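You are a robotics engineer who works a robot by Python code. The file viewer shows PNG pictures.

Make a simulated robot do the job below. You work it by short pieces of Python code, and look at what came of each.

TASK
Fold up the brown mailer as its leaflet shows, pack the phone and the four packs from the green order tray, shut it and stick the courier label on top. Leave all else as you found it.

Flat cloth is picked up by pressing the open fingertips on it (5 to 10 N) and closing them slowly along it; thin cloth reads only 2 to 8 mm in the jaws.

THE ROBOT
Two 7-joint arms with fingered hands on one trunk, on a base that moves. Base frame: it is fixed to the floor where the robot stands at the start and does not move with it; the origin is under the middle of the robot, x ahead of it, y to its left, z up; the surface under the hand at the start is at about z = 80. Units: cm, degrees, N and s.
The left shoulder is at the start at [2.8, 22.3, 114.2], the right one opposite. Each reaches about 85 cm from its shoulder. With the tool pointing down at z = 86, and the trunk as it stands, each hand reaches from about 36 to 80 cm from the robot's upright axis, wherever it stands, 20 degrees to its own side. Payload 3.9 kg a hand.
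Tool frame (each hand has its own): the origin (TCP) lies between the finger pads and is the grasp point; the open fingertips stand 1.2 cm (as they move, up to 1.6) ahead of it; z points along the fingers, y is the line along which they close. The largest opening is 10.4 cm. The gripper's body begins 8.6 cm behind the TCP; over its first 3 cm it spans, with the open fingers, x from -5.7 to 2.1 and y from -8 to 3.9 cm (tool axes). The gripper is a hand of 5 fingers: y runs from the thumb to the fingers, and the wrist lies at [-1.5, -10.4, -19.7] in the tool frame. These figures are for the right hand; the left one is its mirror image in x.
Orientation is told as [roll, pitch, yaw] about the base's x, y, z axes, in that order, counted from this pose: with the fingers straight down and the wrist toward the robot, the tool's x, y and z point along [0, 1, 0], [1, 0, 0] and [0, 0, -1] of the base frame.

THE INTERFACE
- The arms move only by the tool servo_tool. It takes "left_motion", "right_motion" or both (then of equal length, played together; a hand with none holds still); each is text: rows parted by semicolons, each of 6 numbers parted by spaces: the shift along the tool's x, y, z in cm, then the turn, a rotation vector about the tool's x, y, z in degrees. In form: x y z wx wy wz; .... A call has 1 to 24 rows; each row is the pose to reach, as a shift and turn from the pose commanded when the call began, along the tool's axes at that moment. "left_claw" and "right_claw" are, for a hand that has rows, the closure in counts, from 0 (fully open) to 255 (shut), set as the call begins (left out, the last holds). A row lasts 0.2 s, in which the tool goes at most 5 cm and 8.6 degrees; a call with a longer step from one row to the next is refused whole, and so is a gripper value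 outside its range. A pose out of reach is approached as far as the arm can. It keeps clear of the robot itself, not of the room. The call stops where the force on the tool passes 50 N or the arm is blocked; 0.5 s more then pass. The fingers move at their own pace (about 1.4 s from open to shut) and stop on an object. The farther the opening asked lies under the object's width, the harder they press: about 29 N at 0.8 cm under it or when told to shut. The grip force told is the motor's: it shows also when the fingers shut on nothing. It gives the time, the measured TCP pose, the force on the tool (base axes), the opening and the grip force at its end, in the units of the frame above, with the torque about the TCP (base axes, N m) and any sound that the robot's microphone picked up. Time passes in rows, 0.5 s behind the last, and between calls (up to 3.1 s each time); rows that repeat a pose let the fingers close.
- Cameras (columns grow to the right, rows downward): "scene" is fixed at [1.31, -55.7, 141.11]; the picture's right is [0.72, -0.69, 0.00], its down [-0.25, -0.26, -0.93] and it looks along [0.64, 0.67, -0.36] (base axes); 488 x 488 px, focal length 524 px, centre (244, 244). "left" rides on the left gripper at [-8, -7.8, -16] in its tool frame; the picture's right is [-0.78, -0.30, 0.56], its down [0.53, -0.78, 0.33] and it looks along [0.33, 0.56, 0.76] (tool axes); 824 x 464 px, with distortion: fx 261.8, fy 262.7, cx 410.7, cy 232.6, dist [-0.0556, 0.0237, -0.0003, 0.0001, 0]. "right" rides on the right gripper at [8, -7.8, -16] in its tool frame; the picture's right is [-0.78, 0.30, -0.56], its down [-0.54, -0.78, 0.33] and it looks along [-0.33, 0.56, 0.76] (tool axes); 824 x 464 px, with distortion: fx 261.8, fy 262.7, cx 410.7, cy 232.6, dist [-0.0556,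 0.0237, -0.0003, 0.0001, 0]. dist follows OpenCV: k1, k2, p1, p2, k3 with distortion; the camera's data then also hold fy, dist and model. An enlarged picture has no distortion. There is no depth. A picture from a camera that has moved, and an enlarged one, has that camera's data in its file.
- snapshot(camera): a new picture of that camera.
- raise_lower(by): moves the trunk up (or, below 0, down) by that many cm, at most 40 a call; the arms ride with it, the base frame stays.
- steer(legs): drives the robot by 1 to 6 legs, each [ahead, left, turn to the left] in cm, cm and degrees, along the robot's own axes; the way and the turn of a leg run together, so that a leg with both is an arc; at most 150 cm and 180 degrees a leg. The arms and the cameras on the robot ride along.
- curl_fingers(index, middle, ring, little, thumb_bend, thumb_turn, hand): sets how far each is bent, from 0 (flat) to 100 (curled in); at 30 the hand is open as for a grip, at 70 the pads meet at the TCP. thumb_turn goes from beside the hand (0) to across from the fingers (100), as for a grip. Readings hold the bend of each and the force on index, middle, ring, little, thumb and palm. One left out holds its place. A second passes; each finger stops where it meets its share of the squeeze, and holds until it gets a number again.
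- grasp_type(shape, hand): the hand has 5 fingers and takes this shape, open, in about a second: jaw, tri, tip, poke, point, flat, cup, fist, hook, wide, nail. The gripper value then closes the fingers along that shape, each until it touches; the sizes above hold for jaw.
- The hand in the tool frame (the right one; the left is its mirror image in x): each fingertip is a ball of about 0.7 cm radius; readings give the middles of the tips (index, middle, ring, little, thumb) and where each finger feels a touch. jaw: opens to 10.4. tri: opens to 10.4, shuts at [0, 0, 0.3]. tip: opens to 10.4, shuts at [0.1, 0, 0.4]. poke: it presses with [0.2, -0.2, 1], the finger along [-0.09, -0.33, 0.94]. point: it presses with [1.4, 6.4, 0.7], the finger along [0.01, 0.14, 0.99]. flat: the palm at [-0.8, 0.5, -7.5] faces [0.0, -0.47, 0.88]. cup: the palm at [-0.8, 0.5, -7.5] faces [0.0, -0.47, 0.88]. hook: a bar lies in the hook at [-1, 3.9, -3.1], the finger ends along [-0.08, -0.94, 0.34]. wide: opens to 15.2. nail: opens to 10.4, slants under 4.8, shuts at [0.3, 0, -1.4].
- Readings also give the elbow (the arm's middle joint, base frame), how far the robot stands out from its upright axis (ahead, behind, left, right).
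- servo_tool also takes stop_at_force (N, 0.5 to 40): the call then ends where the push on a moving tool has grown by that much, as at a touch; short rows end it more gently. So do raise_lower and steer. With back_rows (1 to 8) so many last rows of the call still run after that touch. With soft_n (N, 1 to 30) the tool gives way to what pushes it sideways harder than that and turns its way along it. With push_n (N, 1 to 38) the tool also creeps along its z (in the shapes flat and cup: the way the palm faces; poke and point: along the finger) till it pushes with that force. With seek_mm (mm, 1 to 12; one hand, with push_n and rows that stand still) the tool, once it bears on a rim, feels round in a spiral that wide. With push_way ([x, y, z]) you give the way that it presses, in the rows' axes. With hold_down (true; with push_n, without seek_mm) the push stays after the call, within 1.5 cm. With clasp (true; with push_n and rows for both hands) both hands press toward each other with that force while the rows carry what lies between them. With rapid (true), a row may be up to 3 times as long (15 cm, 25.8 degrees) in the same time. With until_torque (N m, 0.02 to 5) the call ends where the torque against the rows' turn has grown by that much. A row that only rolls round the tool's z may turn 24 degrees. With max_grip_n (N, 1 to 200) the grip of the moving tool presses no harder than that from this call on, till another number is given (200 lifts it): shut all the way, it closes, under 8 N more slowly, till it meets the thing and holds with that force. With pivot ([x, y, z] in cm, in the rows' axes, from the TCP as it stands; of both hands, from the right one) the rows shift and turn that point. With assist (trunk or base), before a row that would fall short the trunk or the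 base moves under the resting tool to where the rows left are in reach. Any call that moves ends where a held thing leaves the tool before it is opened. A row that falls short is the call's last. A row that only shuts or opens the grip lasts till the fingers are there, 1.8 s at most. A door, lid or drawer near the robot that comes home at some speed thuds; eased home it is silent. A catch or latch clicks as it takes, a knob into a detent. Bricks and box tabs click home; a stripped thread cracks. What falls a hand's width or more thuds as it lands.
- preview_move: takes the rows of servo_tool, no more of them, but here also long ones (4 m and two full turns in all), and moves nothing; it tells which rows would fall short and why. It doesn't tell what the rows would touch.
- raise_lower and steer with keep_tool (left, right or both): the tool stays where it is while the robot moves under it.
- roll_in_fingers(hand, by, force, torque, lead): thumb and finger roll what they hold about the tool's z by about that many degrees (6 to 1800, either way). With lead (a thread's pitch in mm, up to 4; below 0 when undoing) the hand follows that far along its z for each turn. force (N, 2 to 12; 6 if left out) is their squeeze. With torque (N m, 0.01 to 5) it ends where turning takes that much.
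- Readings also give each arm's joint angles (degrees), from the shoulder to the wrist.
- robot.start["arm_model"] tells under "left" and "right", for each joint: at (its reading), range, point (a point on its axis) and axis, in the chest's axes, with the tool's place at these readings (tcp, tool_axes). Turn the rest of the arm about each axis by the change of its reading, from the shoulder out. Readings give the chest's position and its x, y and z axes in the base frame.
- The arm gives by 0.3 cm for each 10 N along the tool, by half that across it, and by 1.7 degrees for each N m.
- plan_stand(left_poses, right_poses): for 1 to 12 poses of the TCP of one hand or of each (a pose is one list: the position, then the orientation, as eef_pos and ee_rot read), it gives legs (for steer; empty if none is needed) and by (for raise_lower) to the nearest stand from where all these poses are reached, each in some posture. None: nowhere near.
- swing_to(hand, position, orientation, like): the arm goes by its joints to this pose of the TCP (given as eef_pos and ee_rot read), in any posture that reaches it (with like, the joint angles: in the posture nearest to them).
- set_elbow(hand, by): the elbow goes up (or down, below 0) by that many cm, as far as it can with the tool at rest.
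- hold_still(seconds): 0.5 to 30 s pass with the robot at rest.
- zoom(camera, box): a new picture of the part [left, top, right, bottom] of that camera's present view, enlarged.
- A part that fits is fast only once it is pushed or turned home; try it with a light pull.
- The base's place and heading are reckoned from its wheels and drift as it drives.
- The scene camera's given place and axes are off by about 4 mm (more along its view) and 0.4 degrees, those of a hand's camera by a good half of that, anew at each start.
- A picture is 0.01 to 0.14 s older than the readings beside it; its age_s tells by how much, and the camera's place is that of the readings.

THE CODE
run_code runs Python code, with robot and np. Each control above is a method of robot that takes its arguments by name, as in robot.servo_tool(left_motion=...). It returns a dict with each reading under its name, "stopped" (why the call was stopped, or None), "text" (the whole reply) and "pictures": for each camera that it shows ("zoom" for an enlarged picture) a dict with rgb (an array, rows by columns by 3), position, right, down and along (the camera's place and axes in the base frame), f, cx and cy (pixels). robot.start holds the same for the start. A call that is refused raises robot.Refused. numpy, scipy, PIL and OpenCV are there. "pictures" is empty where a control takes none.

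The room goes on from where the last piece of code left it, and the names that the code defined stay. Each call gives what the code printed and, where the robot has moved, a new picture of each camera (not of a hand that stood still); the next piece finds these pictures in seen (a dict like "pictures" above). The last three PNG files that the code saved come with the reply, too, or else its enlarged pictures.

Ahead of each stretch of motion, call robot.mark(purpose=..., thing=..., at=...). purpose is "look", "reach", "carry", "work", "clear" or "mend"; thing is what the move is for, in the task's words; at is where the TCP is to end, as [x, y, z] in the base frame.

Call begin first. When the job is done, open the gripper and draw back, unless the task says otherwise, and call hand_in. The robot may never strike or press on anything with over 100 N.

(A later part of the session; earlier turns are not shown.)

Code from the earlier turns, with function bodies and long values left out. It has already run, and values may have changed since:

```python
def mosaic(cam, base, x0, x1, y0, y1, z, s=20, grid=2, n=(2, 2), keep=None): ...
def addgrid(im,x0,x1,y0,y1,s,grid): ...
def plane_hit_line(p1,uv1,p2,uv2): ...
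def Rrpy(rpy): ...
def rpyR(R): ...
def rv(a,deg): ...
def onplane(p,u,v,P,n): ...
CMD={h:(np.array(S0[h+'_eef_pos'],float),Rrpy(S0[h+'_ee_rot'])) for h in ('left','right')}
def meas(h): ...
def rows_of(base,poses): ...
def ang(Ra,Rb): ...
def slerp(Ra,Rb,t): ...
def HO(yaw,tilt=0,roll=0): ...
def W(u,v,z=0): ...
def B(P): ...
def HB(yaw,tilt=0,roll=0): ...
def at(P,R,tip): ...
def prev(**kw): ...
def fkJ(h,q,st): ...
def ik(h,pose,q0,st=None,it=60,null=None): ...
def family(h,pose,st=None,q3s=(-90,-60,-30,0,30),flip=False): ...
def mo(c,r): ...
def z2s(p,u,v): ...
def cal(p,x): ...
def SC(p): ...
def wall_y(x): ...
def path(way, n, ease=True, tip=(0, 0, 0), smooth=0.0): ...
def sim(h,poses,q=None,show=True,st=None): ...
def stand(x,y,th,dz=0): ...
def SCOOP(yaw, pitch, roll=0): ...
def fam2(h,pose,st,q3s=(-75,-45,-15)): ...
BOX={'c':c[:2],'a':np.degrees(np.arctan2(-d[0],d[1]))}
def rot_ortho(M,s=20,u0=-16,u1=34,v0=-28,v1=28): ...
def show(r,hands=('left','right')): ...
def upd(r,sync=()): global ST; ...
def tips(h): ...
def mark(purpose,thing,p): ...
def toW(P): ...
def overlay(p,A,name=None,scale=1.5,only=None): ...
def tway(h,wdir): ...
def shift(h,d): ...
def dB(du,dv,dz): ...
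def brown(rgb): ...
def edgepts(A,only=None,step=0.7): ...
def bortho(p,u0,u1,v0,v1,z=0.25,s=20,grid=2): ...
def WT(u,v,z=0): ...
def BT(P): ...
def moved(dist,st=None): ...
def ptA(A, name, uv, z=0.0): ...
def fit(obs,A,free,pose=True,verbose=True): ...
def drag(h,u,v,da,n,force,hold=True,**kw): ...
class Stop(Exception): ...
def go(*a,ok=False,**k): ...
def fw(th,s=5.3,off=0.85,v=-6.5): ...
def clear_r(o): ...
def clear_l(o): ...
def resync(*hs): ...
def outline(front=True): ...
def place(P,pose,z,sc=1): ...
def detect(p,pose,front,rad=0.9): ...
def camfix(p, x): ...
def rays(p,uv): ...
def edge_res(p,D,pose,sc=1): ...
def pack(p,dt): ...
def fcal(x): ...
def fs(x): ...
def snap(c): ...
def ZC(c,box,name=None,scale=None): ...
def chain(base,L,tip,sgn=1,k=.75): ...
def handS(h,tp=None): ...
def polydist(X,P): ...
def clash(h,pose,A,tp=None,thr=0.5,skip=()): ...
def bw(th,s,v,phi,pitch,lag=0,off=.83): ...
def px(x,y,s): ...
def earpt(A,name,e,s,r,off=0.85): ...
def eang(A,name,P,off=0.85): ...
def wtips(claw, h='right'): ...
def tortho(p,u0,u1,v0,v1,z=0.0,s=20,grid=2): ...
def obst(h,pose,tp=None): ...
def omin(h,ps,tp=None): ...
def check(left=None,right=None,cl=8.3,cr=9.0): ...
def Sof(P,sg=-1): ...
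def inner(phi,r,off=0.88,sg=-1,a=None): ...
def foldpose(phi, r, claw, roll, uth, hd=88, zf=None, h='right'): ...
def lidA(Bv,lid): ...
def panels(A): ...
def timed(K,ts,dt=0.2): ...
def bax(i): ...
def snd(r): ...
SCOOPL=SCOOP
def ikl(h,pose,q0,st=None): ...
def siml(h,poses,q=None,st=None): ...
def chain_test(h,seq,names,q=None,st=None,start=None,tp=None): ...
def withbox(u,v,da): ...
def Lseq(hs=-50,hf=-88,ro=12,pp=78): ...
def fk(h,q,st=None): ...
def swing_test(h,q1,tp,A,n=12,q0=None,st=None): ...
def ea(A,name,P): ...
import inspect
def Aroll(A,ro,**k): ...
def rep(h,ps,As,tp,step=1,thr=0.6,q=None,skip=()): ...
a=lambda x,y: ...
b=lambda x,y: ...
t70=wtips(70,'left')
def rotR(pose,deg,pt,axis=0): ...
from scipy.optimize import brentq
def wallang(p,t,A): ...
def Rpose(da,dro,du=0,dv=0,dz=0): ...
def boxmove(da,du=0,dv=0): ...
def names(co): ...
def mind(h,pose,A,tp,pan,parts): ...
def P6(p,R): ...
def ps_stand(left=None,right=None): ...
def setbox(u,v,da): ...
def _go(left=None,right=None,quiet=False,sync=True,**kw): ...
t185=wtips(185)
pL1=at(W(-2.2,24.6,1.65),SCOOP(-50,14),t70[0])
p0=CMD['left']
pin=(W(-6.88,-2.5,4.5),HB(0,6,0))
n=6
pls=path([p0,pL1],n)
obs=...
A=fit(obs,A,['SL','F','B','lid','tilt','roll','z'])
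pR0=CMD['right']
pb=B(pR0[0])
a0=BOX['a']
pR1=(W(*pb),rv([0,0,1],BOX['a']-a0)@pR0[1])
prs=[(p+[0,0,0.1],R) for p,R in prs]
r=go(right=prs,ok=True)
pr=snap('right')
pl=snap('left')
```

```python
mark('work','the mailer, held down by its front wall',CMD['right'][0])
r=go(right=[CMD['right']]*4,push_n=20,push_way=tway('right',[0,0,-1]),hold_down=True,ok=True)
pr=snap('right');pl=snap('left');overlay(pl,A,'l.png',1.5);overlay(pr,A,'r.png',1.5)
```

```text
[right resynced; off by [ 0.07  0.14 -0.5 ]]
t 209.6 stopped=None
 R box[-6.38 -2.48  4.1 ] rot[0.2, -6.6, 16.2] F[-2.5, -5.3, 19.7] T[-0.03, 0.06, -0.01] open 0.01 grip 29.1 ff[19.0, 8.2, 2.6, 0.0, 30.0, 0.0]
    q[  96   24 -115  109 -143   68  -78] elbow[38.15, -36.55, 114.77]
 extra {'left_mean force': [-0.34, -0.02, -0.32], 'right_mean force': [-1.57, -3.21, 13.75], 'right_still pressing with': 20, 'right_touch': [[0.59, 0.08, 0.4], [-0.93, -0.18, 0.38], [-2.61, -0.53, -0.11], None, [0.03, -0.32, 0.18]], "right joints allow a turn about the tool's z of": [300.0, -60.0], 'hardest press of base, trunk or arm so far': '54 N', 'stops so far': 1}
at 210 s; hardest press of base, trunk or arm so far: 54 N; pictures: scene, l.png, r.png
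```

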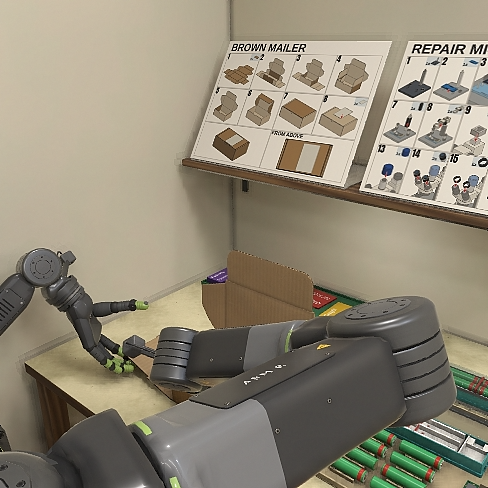

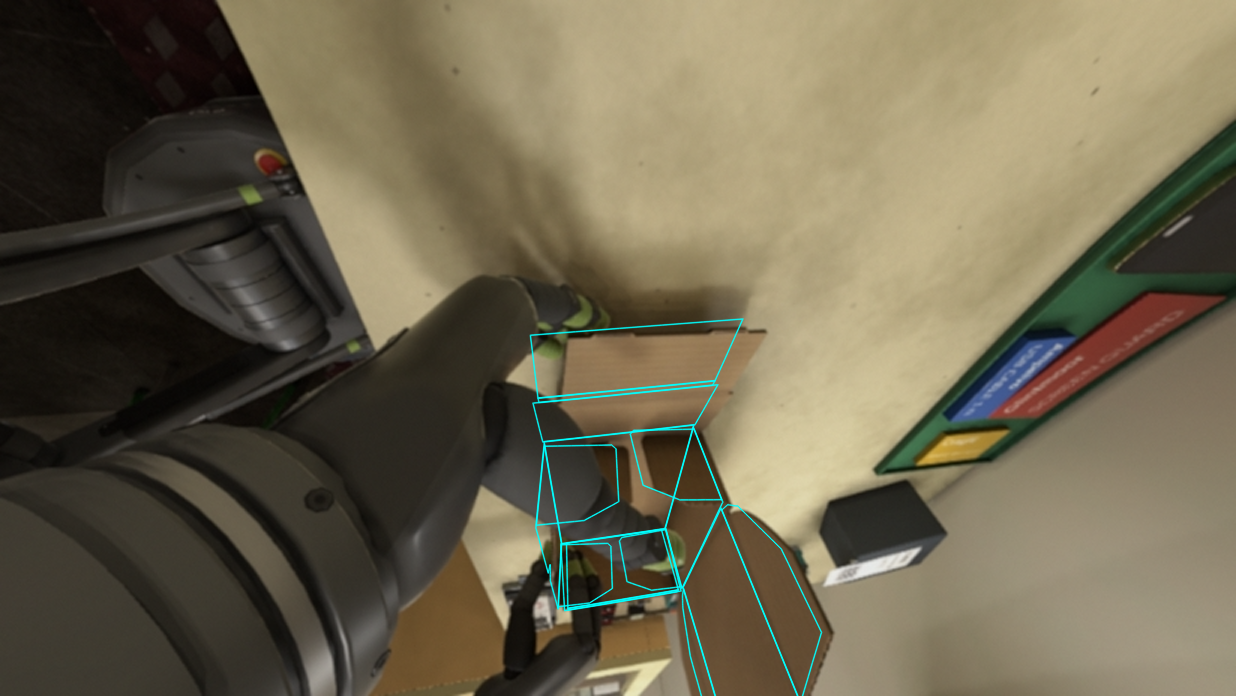

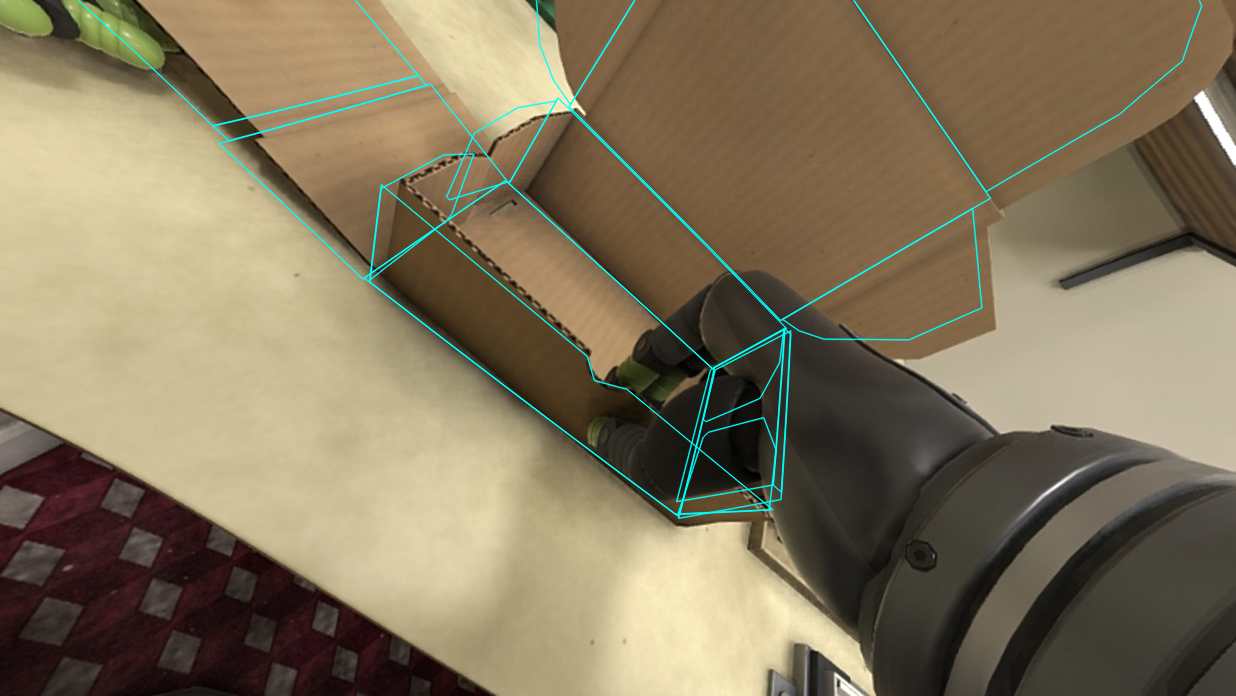

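```python
obs=[(pl,'IL',(5.85,25.5),a(766,331)),(pl,'IL',(-5.85,25.5),a(568,337)),(pl,'SL',(6.55,17.95),a(732,394)),(pl,'B',(13.45,10.5),a(727,506)),
(pr,'SL',(6.55,17.95),a(457,93)),(pr,'SL',(-6.55,17.95),a(257,140)),(pr,'F',(-13.45,10.5),a(401,181)),(pr,'F',(-6.45,10.5),a(383,275)),(pr,'B',(13.45,10.5),a(577,109)),(pr,'F',(-13.45,1.07),a(588,352)),(pr,'lid',(25.9,-9.72),a(1004,215)),(pr,'dR',(23,-15.85),a(996,329))]
A=fit(obs,dict(A,roll=0,tilt=0,z=0),['SL','F','B','lid'])
print(B(tips('left')).round(1),panels(A)['IL'].round(1))
def hh(pL,tL,pR=None,tR=None):
    pR=pR or meas('right');n1,P1,r1=handS('left',tL);n2,P2,r2=handS('right',tR)
    X1=pL[0]+P1@pL[1].T;X2=pR[0]+P2@pR[1].T;d=np.linalg.norm(X1[:,None]-X2[None],axis=2)-r1[:,None]-r2[None]
    i,j=np.unravel_index(d.argmin(),d.shape);return n1[i],n2[j],round(float(d[i,j]),1)
p0=CMD['left']
KL=[p0,at(W(-1.6,23.9,2.2),SCOOP(-54,13),t70[0]),at(W(-1.2,22.3,5.9),SCOOP(-60,7),t70[0]),at(W(-0.6,18.8,8.3),SCOOP(-68,2),t70[0]),at(W(-0.1,14.9,8.9),SCOOP(-77,-3),t70[0]),at(W(0.3,12.2,7.7),SCOOP(-84,-7),t70[0]),at(W(0.5,11.85,5.4),SCOOP(-86,-8),t70[0])]
ps2=timed(KL,[0,0.6,1.4,2.2,3.0,3.6,4.2])
oo=siml('left',ps2)
for p,o_ in zip(ps2,oo):
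    Ai=dict(A,SL=min(90,max(13,wallang(p,t70,A))))
    print(round(Ai['SL']),o_[0].round(),obst('left',p,t70),clash('left',p,Ai,t70,thr=0.1),'| palm',round(mind('left',p,Ai,t70,'IL',('palm','thumb'))-0.3,1),hh(p,t70))
check(left=ps2);
```

```text
box at [  1.13 -14.2 ] turn -1.1 {'SL': np.float64(13.9), 'F': np.float64(84.1), 'B': np.float64(89.1), 'lid': np.float64(-3.3)} res [0.11 0.09 0.13 0.05 0.02 0.09 0.07 0.13 0.08 0.11 0.16 0.06]
[[-4.  24.9  1.8]
 [-5.2 23.5  1.7]
 [-6.6 22.7  1.7]
 [-9.  22.9  2.5]
 [-2.3 22.2 13.9]] [[-6.2 18.4  2.1]
 [-5.8 25.1  3.7]
 [ 5.8 25.1  3.7]
 [ 6.2 18.4  2.1]]
15 [ 34.  23.  -4.  91.  56. -93. 136.] ('table', 1.0)  | palm 4.6 ('thumb', 'palm', 21.3)
16 [ 36.  23.  -5.  87.  57. -93. 133.] ('table', 1.2)  | palm 4.0 ('thumb', 'palm', 21.1)
17 [ 39.  23.  -5.  84.  58. -94. 130.] ('table', 1.3)  | palm 3.5 ('thumb', 'palm', 20.9)
21 [ 39.  23.  -5.  84.  60. -94. 129.] ('table', 2.2)  | palm 3.5 ('thumb', 'palm', 20.8)
26 [ 40.  23.  -4.  83.  62. -95. 128.] ('table', 3.1)  | palm 3.5 ('thumb', 'palm', 20.8)
30 [ 41.  23.  -4.  83.  63. -96. 127.] ('wall', 3.6)  | palm 3.6 ('thumb', 'palm', 20.8)
34 [ 42.  22.  -3.  82.  65. -96. 126.] ('wall', 3.3) IL/ring -0.0 IL/little 0.1 | palm 3.8 ('ring', 'indexP', 20.7)
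38 [ 43.  22.  -3.  81.  66. -97. 124.] ('wall', 3.4) IL/ring -0.1 | palm 3.6 ('ring', 'indexP', 19.9)
43 [ 44.  21.  -4.  80.  68. -98. 123.] ('wall', 3.6) IL/ring -0.1 | palm 3.5 ('ring', 'indexP', 19.1)
48 [ 45.  21.  -4.  79.  69. -98. 122.] ('wall', 3.8) IL/ring -0.1 | palm 3.6 ('ring', 'indexP', 18.2)
54 [ 46.  20.  -4.  78.  70. -99. 120.] ('wall', 4.0) IL/middle 0.1 IL/ring -0.1 | palm 3.8 ('ring', 'indexP', 17.4)
58 [ 46.  19.  -4.  76.  71. -99. 118.] ('wall', 4.3) IL/middle 0.0 IL/ring -0.1 | palm 4.0 ('ring', 'indexP', 16.6)
62 [  47.   18.   -4.   74.   72. -100.  116.] ('wall', 4.6) IL/middle 0.0 IL/ring -0.1 | palm 4.3 ('ring', 'indexP', 15.7)
67 [  48.   18.   -5.   72.   74. -100.  114.] ('wall', 4.9) IL/middle -0.0 IL/ring -0.0 | palm 4.8 ('ring', 'indexP', 14.9)
73 [  49.   17.   -6.   69.   75. -101.  113.] ('wall', 5.3) IL/middle -0.0 IL/ring 0.0 | palm 5.5 ('ring', 'indexP', 14.0)
77 [  50.   16.   -7.   66.   76. -101.  110.] ('wall', 5.6) IL/middle -0.0 IL/ring 0.1 | palm 5.2 ('ring', 'indexP', 13.3)
82 [  51.   16.   -8.   63.   78. -101.  107.] ('wall', 6.0) rL/middle 0.1 IL/middle -0.0 | palm 4.9 ('ring', 'indexP', 12.6)
88 [  53.   15.   -9.   59.   79. -101.  103.] ('table', 6.2) rL/middle -0.0 IL/middle 0.0 | palm 4.7 ('ring', 'indexP', 11.9)
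89 [  53.   15.   -9.   57.   79. -100.  101.] ('table', 5.4) SL/middle -0.0 rL/middle 0.1 | palm 4.1 ('ring', 'indexP', 12.0)
90 [  53.   15.  -10.   55.   80. -100.   99.] ('table', 4.6) eBL/index 0.0 SL/middle -0.0 | palm 3.5 ('ring', 'indexP', 12.0)
90 [  53.   14.  -10.   52.   80. -100.   97.] ('table', 3.9) eBL/index -0.6 SL/middle -0.0 | palm 2.9 ('ring', 'indexM', 12.0)
  check left err 0.02 clear 13.2 q [  53   13   -7   52   77 -101   97] elbow [19. 24. 95.]
at 210 s; hardest press of base, trunk or arm so far: 54 N; pictures: scene
```

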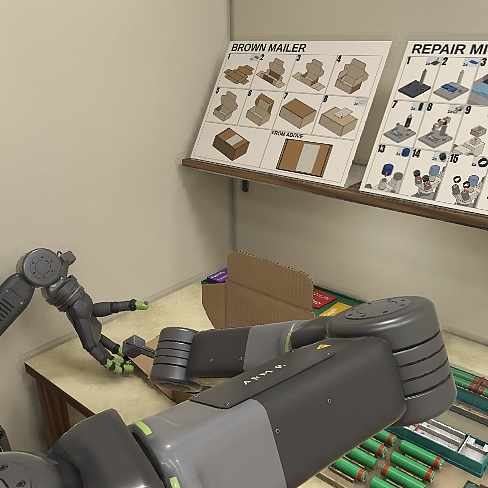

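```python
mark('work','left side wall of the mailer',ps2[-1][0])
r=go(left=ps2,ok=True);show(r,['right'])
A.update(SL=89,eBL=88)
pr=snap('right');pl=snap('left');overlay(pl,A,'l.png',1.5);overlay(pr,A,'r.png',1.5)
```

```text
[left off [0.14 0.15 0.25] 0.8 deg]
t 214.2 stopped=None
 L box[-1.000e-02  1.283e+01  1.187e+01] rot[179.3, 82.8, -82.5] F[-0.8, 5.2, 0.9] T[0.27, 0.09, -0.05] open 11.00 grip 0.0 ff[0.0, 4.4, 0.1, 0.1, 0.1, 0.0]
    q[  53   13   -7   54   76 -102   98] elbow[19.34, 23.68, 94.75]
 extra {'left_touch': [None, [1.5, 7.18, 0.76], None, None, None], 'right_still pressing with': 20, 'right_touch': [[0.55, 0.1, 0.39], [-0.82, -0.14, 0.29], [-2.63, -0.55, -0.07], None, [0.11, -0.3, 0.22]], "left joints allow a turn about the tool's z of": [140.0, -30.0], 'hardest press of base, trunk or arm so far': '54 N', 'stops so far': 1}
t 214.2 stopped=None
 R box[-6.3  -2.3   4.09] rot[0.2, -6.5, 16.2] F[-2.7, -6.0, 19.1] T[-0.01, -0.01, -0.01] open 0.01 grip 29.4 ff[18.8, 7.9, 2.6, 0.1, 30.2, 0.0]
    q[  96   24 -115  110 -143   68  -78] elbow[38.15, -36.55, 114.77]
 extra {'left_touch': [None, [1.5, 7.18, 0.76], None, None, None], 'right_still pressing with': 20, 'right_touch': [[0.55, 0.1, 0.39], [-0.82, -0.14, 0.29], [-2.63, -0.55, -0.07], None, [0.11, -0.3, 0.22]], "left joints allow a turn about the tool's z of": [140.0, -30.0], 'hardest press of base, trunk or arm so far': '54 N', 'stops so far': 1}
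at 214 s; hardest press of base, trunk or arm so far: 54 N; pictures: scene, left, l.png, r.png
```

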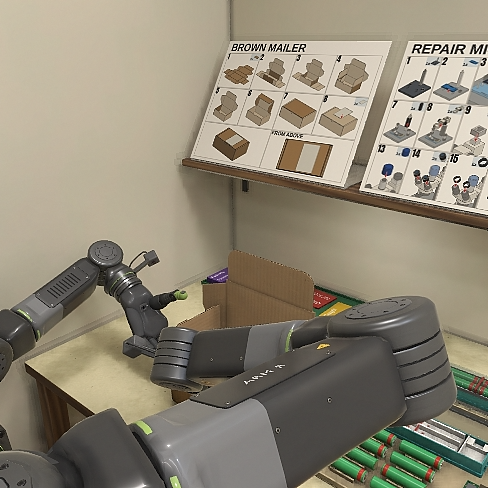

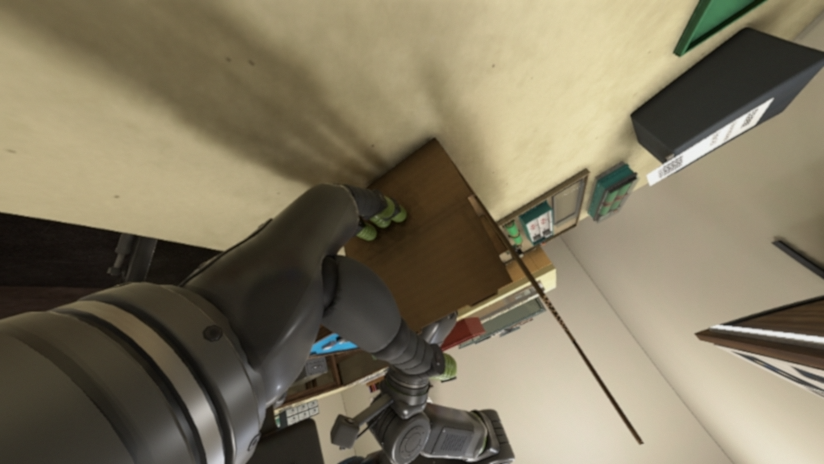

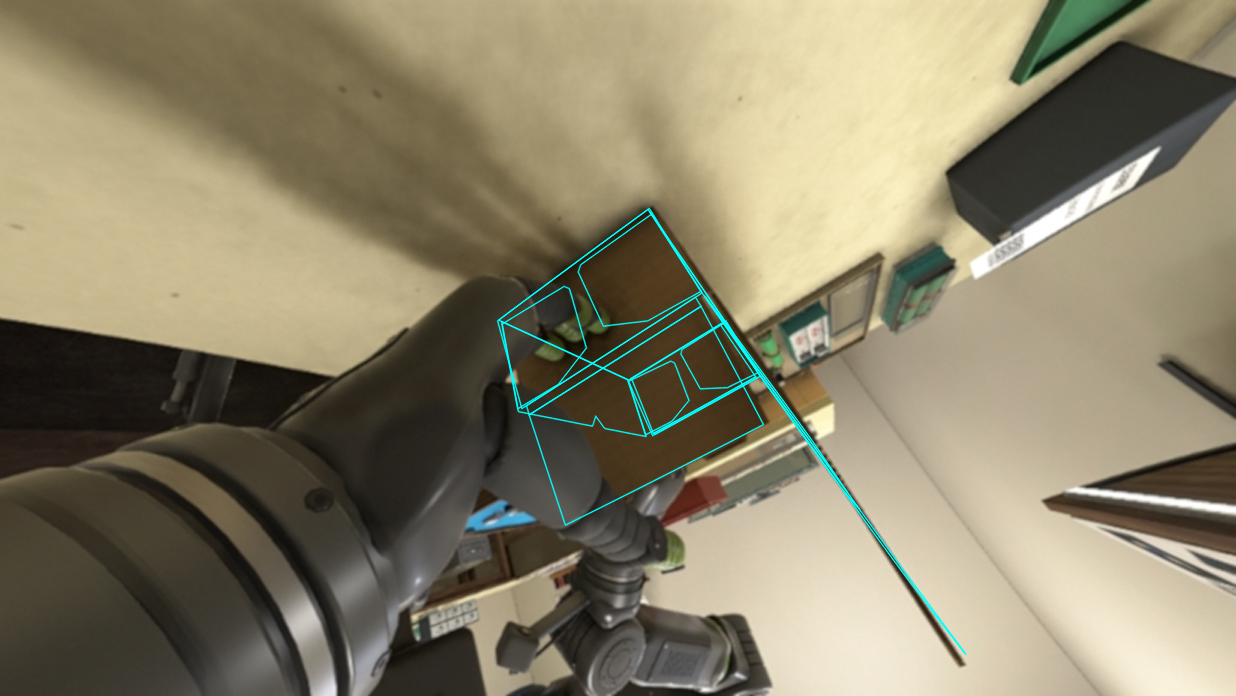

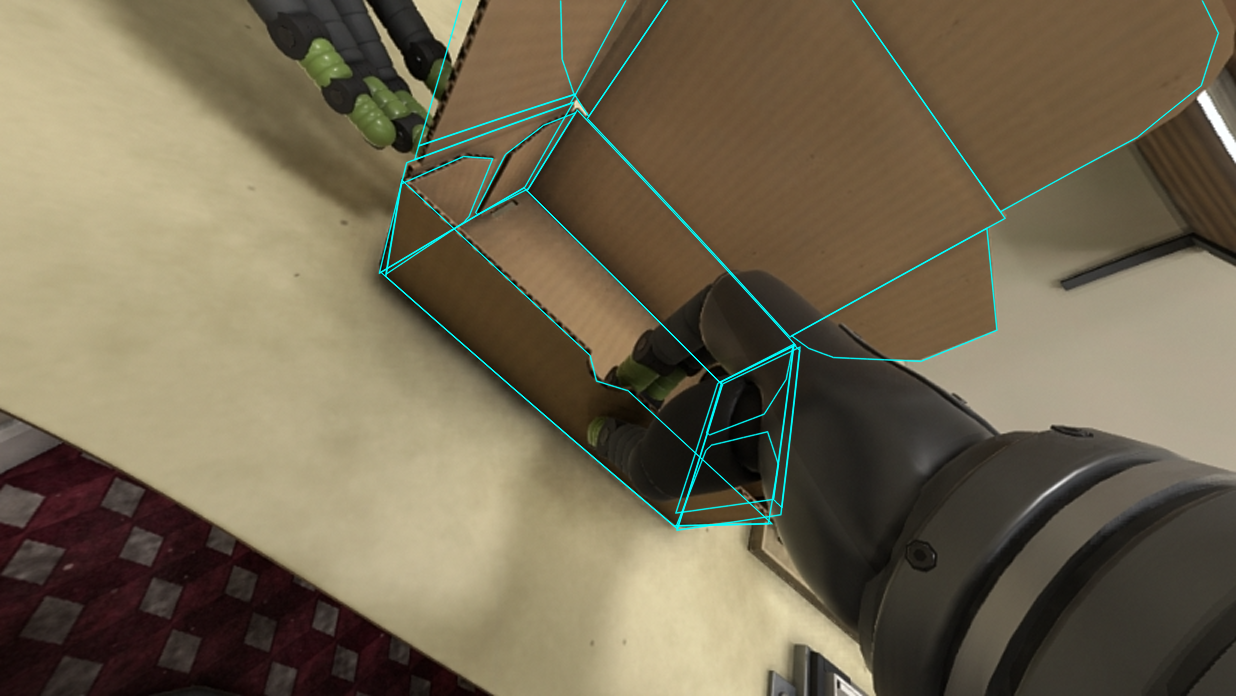

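```python
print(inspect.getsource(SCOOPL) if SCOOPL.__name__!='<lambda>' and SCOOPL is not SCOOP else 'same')
t144=wtips(144,'left')
def Aphi(phi): return dict(A,SL=90,aL=phi/2,bL=phi/2)
q=None
for phi,r_,cl in [(0,4.9,144),(20,4.9,144),(40,4.9,144),(60,4.9,144),(80,4.6,144),(100,4.2,144),(115,4.0,144),(115,4.0,165),(130,4.0,190),(150,4.2,215),(170,4.4,240)]:
    ro=min(12,phi*0.2)
    p,pit,X,t=foldpose(phi,r_,cl,ro,-0.5,hd=-88,h='left');oo=siml('left',path([CMD['left'] if q is None else pp_,p],6),q=q);q=oo[-1][0];pp_=p
    print(phi,cl,'pitch',round(pit),'tcp',B(p[0]).round(1),'fingers',X[:,2].round(1),X[:,0].round(1),q.round(),'e%.1f'%oo[-1][1],clash('left',p,Aphi(phi),t,thr=0.3),hh(p,t))
```

```text
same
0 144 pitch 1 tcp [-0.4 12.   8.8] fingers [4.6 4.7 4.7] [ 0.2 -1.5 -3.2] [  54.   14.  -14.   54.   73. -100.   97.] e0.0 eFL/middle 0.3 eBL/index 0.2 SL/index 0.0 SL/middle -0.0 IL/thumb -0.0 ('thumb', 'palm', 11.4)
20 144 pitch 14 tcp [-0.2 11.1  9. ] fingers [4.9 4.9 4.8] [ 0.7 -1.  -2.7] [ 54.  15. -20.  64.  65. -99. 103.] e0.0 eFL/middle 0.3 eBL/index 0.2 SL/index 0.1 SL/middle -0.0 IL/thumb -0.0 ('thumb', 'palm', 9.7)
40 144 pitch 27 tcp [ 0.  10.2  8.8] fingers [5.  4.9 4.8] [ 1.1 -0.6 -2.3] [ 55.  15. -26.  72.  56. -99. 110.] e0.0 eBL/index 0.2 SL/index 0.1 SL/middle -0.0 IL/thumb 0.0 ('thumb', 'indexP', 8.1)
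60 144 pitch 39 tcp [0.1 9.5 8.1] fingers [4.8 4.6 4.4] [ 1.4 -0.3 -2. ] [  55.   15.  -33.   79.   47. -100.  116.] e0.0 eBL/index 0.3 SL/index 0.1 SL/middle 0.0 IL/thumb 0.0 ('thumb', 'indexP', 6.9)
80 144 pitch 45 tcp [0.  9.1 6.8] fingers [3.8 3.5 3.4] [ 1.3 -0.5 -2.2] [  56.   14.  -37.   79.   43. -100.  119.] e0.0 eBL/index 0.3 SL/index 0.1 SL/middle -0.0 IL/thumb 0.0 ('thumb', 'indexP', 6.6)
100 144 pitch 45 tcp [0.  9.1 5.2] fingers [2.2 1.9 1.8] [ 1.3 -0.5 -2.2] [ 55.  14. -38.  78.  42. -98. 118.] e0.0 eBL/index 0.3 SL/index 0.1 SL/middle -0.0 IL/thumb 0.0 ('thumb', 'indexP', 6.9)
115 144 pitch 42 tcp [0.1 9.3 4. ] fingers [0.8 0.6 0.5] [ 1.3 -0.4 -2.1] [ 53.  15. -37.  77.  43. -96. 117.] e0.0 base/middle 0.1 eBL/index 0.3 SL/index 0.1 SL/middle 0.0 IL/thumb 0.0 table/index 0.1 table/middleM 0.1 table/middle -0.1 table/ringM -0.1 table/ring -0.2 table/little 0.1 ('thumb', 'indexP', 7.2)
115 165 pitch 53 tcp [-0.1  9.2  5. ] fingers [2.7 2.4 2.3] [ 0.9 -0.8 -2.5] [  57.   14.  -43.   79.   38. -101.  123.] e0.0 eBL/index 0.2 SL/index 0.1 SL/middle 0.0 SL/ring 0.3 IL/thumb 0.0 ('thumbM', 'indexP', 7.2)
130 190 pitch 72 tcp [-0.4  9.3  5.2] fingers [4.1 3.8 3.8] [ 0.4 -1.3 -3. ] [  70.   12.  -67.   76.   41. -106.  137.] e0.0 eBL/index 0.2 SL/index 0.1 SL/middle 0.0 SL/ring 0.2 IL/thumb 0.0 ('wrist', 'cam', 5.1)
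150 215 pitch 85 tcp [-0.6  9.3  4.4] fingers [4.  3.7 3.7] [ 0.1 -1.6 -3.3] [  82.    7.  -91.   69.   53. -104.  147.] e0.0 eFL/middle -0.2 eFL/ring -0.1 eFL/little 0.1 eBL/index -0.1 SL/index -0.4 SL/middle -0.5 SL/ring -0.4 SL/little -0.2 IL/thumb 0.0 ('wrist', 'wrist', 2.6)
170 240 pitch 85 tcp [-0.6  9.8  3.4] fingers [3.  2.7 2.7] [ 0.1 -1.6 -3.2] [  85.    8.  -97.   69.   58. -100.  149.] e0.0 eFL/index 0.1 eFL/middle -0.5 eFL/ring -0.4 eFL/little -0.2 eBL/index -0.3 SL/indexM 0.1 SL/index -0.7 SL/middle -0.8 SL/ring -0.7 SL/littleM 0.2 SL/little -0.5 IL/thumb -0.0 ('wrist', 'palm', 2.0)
at 214 s; hardest press of base, trunk or arm so far: 54 N; pictures: none, as the robot has not moved
```

```python
def fp(phi,r_,cl=144): return foldpose(phi,r_,cl,min(12,phi*0.2),-0.5,hd=-88,h='left')[0]
p0=CMD['left'];f0=fp(0,4.9)
pre=(f0[0]+bax(1)*0.3+[0,0,0.2],slerp(p0[1],f0[1],0.6))
ps=timed([p0,pre],[0,0.6])+[fp(ph,np.interp(ph,[0,60,96],[4.9,4.9,4.3])) for ph in (4,12,21,30,39,48,57,66,75,83,90,96)]
check(left=ps)
mark('work','left inner wall of the mailer',ps[-1][0])
r=go(left=ps,left_claw=144,ok=True)
print(B(tips('left')).round(1))
A=Aphi(96)
pr=snap('right');pl=snap('left');overlay(pl,A,'l.png',1.5);overlay(pr,A,'r.png',1.5)
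```

```text
check left err 0.02 clear 17.6 q [  54   13  -36   79   39 -100  117] elbow [19. 23. 95.]
  [left off [0.35 0.55 0.37] 1.0 deg]
t 217.8 stopped=None
 L box[0.43 9.63 5.94] rot[-16.5, 42.4, 84.9] F[-1.2, 10.2, 7.9] T[0.32, 0.03, -0.1] open 5.17 grip 1.0 ff[3.9, 4.4, 2.4, 0.0, 2.3, 0.0]
    q[  55   13  -36   79   39 -101  118] elbow[20.11, 23.02, 95.15]
 extra {'left_touch': [[-0.49, 2.48, 0.82], [1.5, 3.07, 1.22], [3.0, 2.59, 0.63], None, [0.07, -3.46, 0.77]], 'right_still pressing with': 20, 'right_touch': [[0.56, 0.1, 0.36], [-0.74, -0.2, 0.3], [-2.71, -0.51, -0.12], None, [0.09, -0.26, 0.24]], "left joints allow a turn about the tool's z of": [100.0, -70.0], 'hardest press of base, trunk or arm so far': '54 N', 'stops so far': 1}
[[ 1.4 11.5  3.9]
 [-0.2 11.6  3.3]
 [-1.9 11.5  3.5]
 [-3.7 12.1  4.1]
 [ 0.   6.6  8.4]]
at 218 s; hardest press of base, trunk or arm so far: 54 N; pictures: scene, left, l.png, r.png
```

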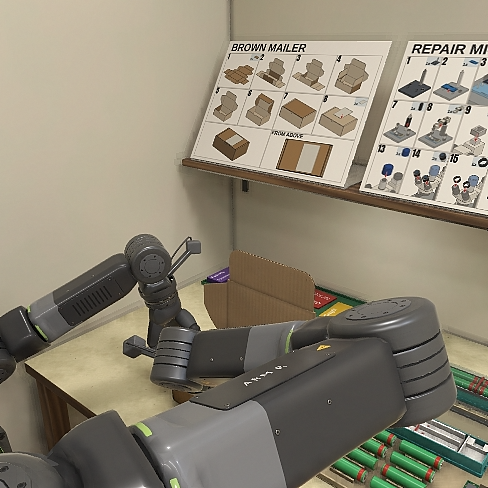

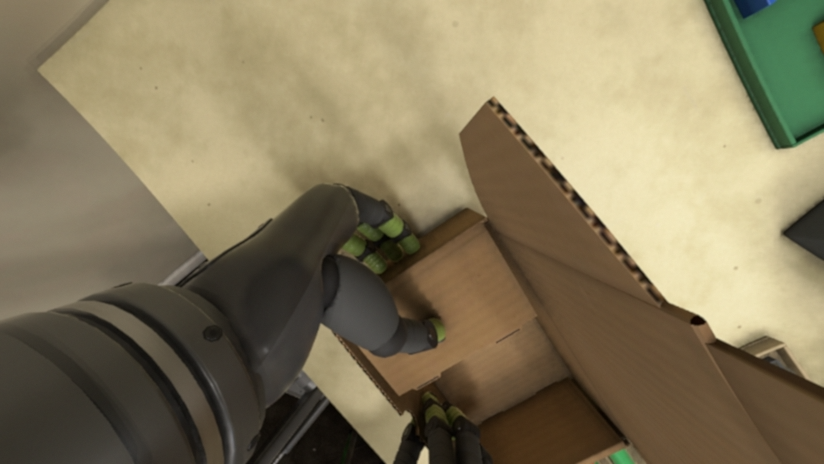

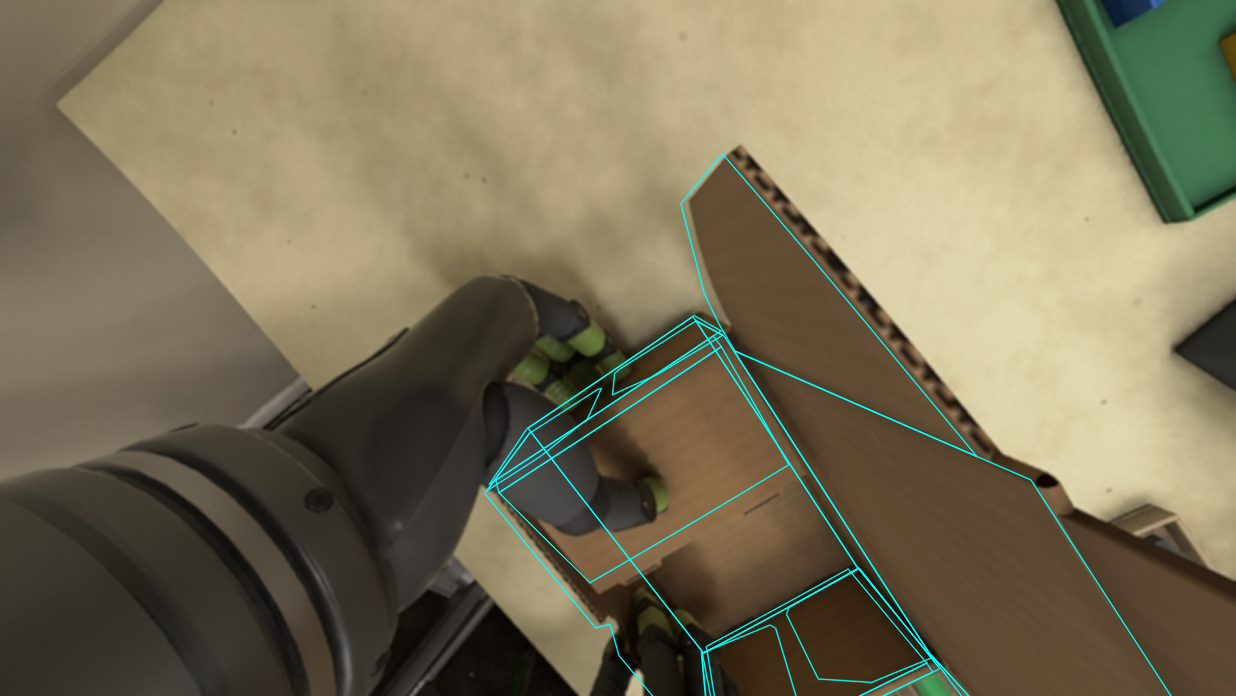

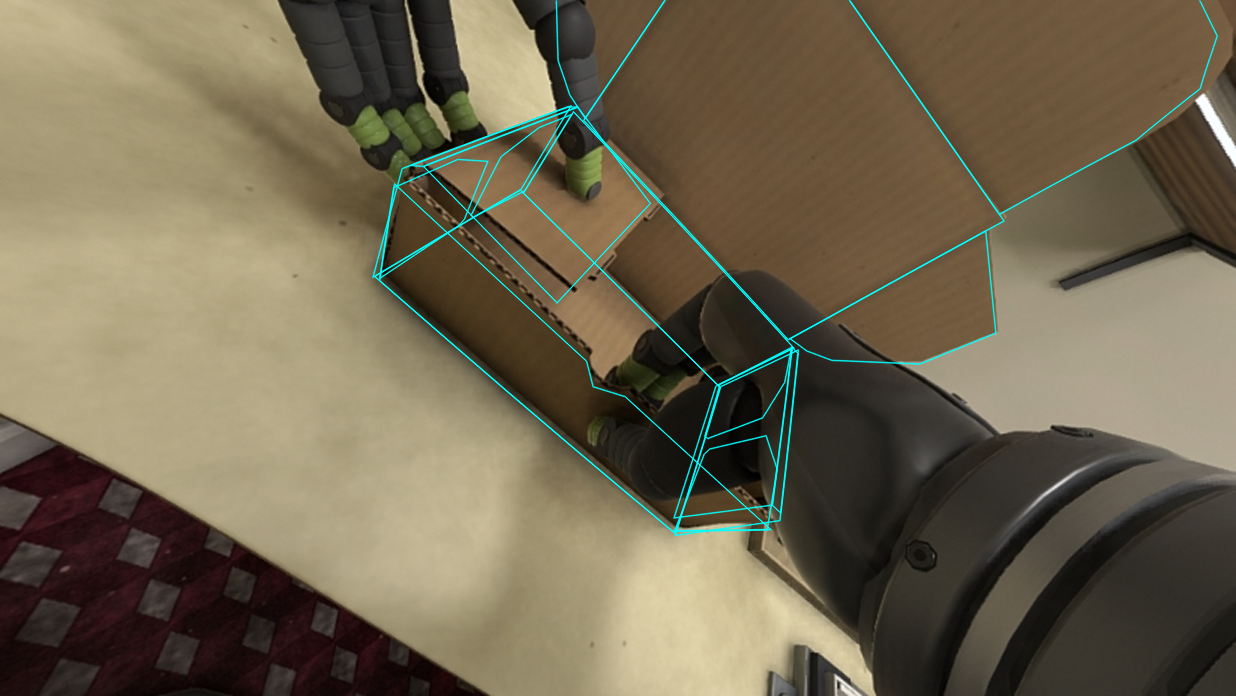

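```python
def claw_of(dist): return np.interp(dist,[1.5,8.2],[255,144])
def pinchpose(dist,zf,r_,ro=12):
    f=lambda ph:np.hypot(*(inner(ph,r_,sg=1)-np.array([11.65,zf])))-dist
    ph=brentq(f,60,180) if f(180)<0 else 180
    th=inner(ph,r_,sg=1);pit=np.degrees(np.arctan2(11.65-th[0],th[1]-zf));pit=min(pit,80)
    t=wtips(claw_of(dist),'left');R=SCOOP(-88,pit,ro)
    mid=(t[4]+t[1]*[0,1,1])/2
    return at(W(-0.3,(th[0]+11.65)/2,(th[1]+zf)/2),R,mid),ph,pit,t
p0=CMD['left'];ps=[]
for k in range(1,12):
    dist=max(2.35,7.7-2.6*(0.2*k-0.0));zf=np.interp(k,[0,5,11],[2.7,2.8,2.55])
    p,ph,pit,t=pinchpose(dist,zf,np.interp(k,[0,11],[4.2,4.45]));ps.append(p)
    print(k,round(dist,1),round(ph),round(pit),B(p[0]).round(1),round(ang(p[1],(ps[-2] if k>1 else p0)[1]),1),clash('left',p,Aphi(ph),t,thr=0.1),hh(p,t))
check(left=ps);
```

```text
1 7.2 110 52 [-0.3  9.1  5.2] 6.6 SL/index 0.1 SL/middle -0.1 IL/thumb 0.0 ('thumbM', 'indexP', 7.0)
2 6.7 119 57 [-0.3  9.1  4.8] 4.6 SL/index 0.1 SL/middle -0.1 IL/thumb 0.0 ('wrist', 'cam', 6.9)
3 6.1 127 61 [-0.3  9.2  4.5] 4.3 SL/index 0.1 SL/middle -0.1 IL/thumb 0.0 ('wrist', 'cam', 6.1)
4 5.6 135 65 [-0.3  9.3  4.3] 4.1 SL/index 0.1 SL/middle -0.1 IL/thumb 0.0 ('wrist', 'cam', 5.5)
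5 5.1 143 69 [-0.3  9.4  4. ] 4.0 SL/index 0.1 SL/middle -0.1 IL/thumb 0.0 ('wrist', 'cam', 5.0)
6 4.6 151 72 [-0.4  9.6  3.8] 3.3 SL/index 0.1 SL/middle -0.1 IL/thumb -0.0 ('wrist', 'cam', 4.7)
7 4.1 158 75 [-0.4  9.8  3.6] 3.0 SL/index 0.1 SL/middle -0.1 SL/ring 0.1 IL/thumb -0.0 ('wrist', 'cam', 4.5)
8 3.5 165 78 [-0.4 10.   3.4] 2.6 SL/index 0.0 SL/middle -0.1 SL/ring 0.1 IL/thumb -0.0 ('wrist', 'palm', 4.0)
9 3.0 172 80 [-0.4 10.3  3.2] 2.1 SL/index 0.0 SL/middle -0.1 SL/ring 0.1 IL/thumb -0.0 ('wrist', 'palm', 3.4)
10 2.5 179 80 [-0.4 10.5  3.1] 0.0 SL/index 0.0 SL/middle -0.1 SL/ring 0.1 IL/thumb -0.0 ('wrist', 'palm', 3.5)
11 2.4 180 80 [-0.4 10.6  3.1] 0.0 SL/index -0.0 SL/middle -0.1 SL/ring 0.0 IL/thumb -0.1 ('wrist', 'palm', 3.5)
  check left err 0.00 clear 19.1 q [  61    6  -56   72   19 -113  128] elbow [23. 19. 97.]
at 218 s; hardest press of base, trunk or arm so far: 54 N; pictures: scene
```

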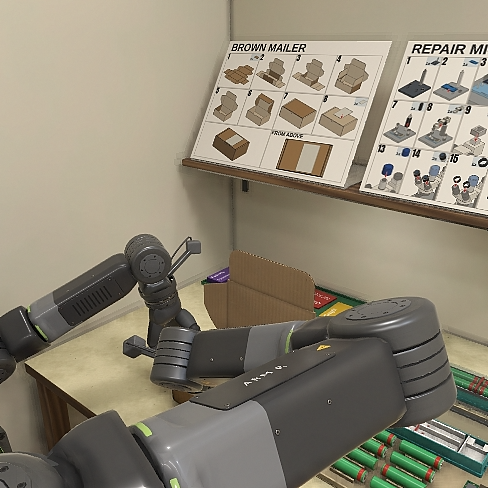

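```python
mark('work','left inner wall of the mailer',ps[-1][0])
r=go(left=ps,left_claw=255,max_grip_n=12,ok=True);snd(r);show(r,['right'])
print(B(tips('left')).round(1))
A=Aphi(180)
pr=snap('right');pl=snap('left');overlay(pl,A,'l.png',1.5)
z=ZC('right',[230,60,430,260],'z.png',1.5)
```

```text
[left off [ 0.29 -0.23  0.21] 0.4 deg]
t 220.5 stopped=None
 L box[-0.1  10.32  3.26] rot[-12.3, 9.4, 94.2] F[-0.4, 1.2, 4.0] T[-0.07, -0.03, -0.04] open 2.01 grip 12.1 ff[5.2, 2.1, 0.0, 0.9, 9.6, 0.0]
    q[  71   10  -72   72   37 -108  138] elbow[24.69, 21.41, 102.16]
 extra {'left_touch': [[-0.63, 0.74, 0.37], [1.04, 0.69, 0.38], None, [4.32, 0.67, -1.21], [-0.02, -1.28, 0.27]], 'right_still pressing with': 20, 'right_touch': [[0.6, 0.23, 0.41], [-0.79, -0.21, 0.33], [-2.63, -0.46, -0.11], None, [0.07, -0.42, 0.19]], "left joints allow a turn about the tool's z of": [130.0, -60.0], 'hardest press of base, trunk or arm so far': '54 N', 'stops so far': 1}
SOUND {} []
t 220.5 stopped=None
 R box[-6.34 -2.33  4.12] rot[0.4, -6.6, 16.2] F[0.1, -2.2, 18.9] T[0.01, -0.01, 0.01] open 0.01 grip 28.6 ff[19.6, 8.0, 2.7, 0.0, 28.9, 0.1]
    q[  96   24 -115  110 -143   69  -78] elbow[38.09, -36.61, 114.59]
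 extra {'left_touch': [[-0.63, 0.74, 0.37], [1.04, 0.69, 0.38], None, [4.32, 0.67, -1.21], [-0.02, -1.28, 0.27]], 'right_still pressing with': 20, 'right_touch': [[0.6, 0.23, 0.41], [-0.79, -0.21, 0.33], [-2.63, -0.46, -0.11], None, [0.07, -0.42, 0.19]], "left joints allow a turn about the tool's z of": [130.0, -60.0], 'hardest press of base, trunk or arm so far': '54 N', 'stops so far': 1}
[[ 0.5 11.6  2.8]
 [-1.1 11.6  2.5]
 [-2.7 12.1  2.4]
 [-4.5 11.5  3.3]
 [-0.1  8.4  3.4]]
at 221 s; hardest press of base, trunk or arm so far: 54 N; pictures: scene, left, l.png, z.png
```

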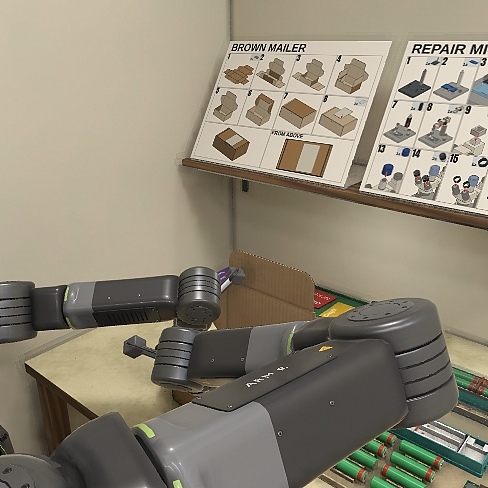

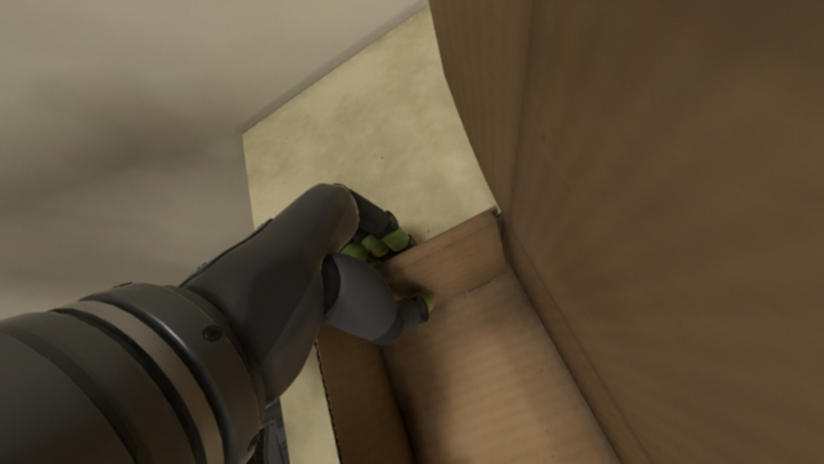

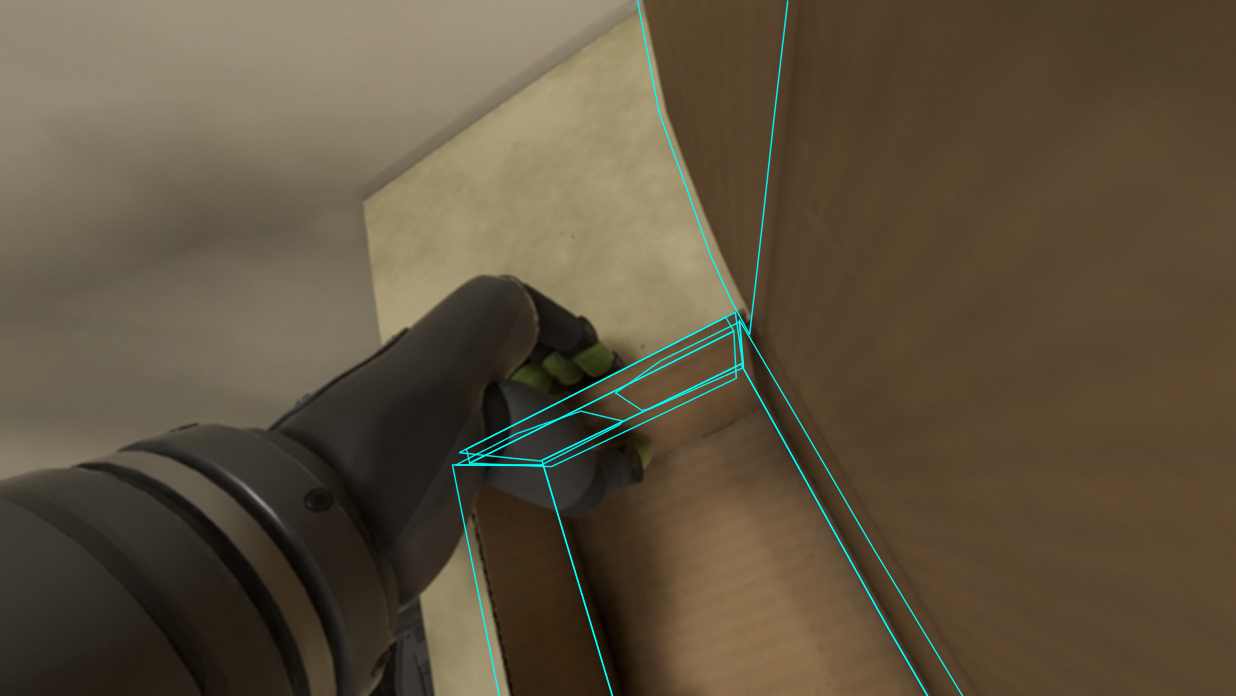

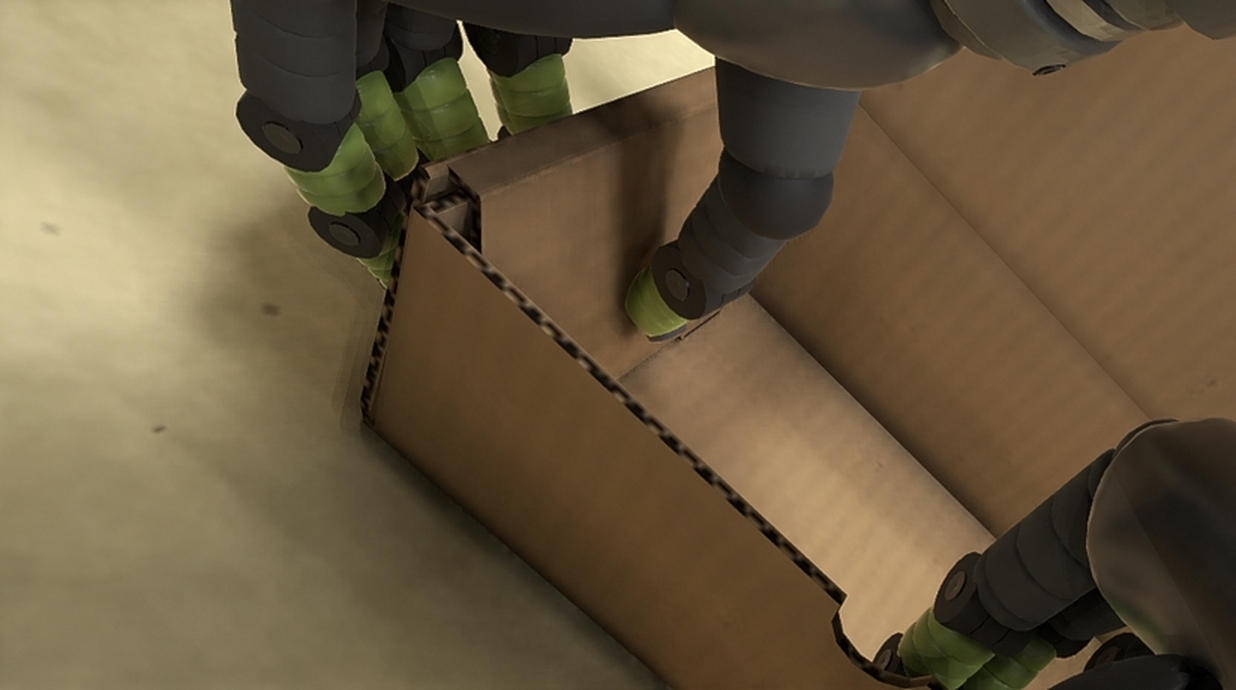

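```python
p=shift('left',[0,0,0.3])
r=go(left=[p]*4,left_claw=255,max_grip_n=200,ok=True);snd(r)
print(B(tips('left')).round(1))
z=ZC('right',[230,60,430,260],'z.png',1.5)
```

```text
[left off [ 0.04 -0.   -0.03] 0.6 deg]
t 221.9 stopped=None
 L box[-0.33 10.56  3.32] rot[-12.1, 9.3, 94.4] F[-0.7, 4.1, 1.1] T[0.07, 0.04, 0.09] open 0.89 grip 27.5 ff[15.4, 7.2, 0.0, 0.1, 18.9, 0.0]
    q[  71   10  -72   72   37 -109  138] elbow[24.46, 21.4, 101.96]
 extra {'left_mean force': [0.35, 1.58, 1.03], 'left_touch': [[-1.0, 0.42, 0.4], [1.11, 0.42, 0.39], None, None, [-0.12, -0.62, 0.09]], 'right_mean force': [-1.11, -3.33, 20.0], 'right_still pressing with': 20, 'right_touch': [[0.63, 0.24, 0.43], [-0.81, -0.19, 0.16], [-2.65, -0.53, -0.07], None, [0.13, -0.26, 0.2]], "left joints allow a turn about the tool's z of": [130.0, -60.0], 'hardest press of base, trunk or arm so far': '54 N', 'stops so far': 1}
SOUND {} []
[[ 0.7 11.3  3.1]
 [-1.3 11.3  2.7]
 [-3.  11.7  2.6]
 [-4.7 11.4  3.5]
 [-0.3  9.5  3.4]]
at 222 s; hardest press of base, trunk or arm so far: 54 N; pictures: scene, left, z.png
```

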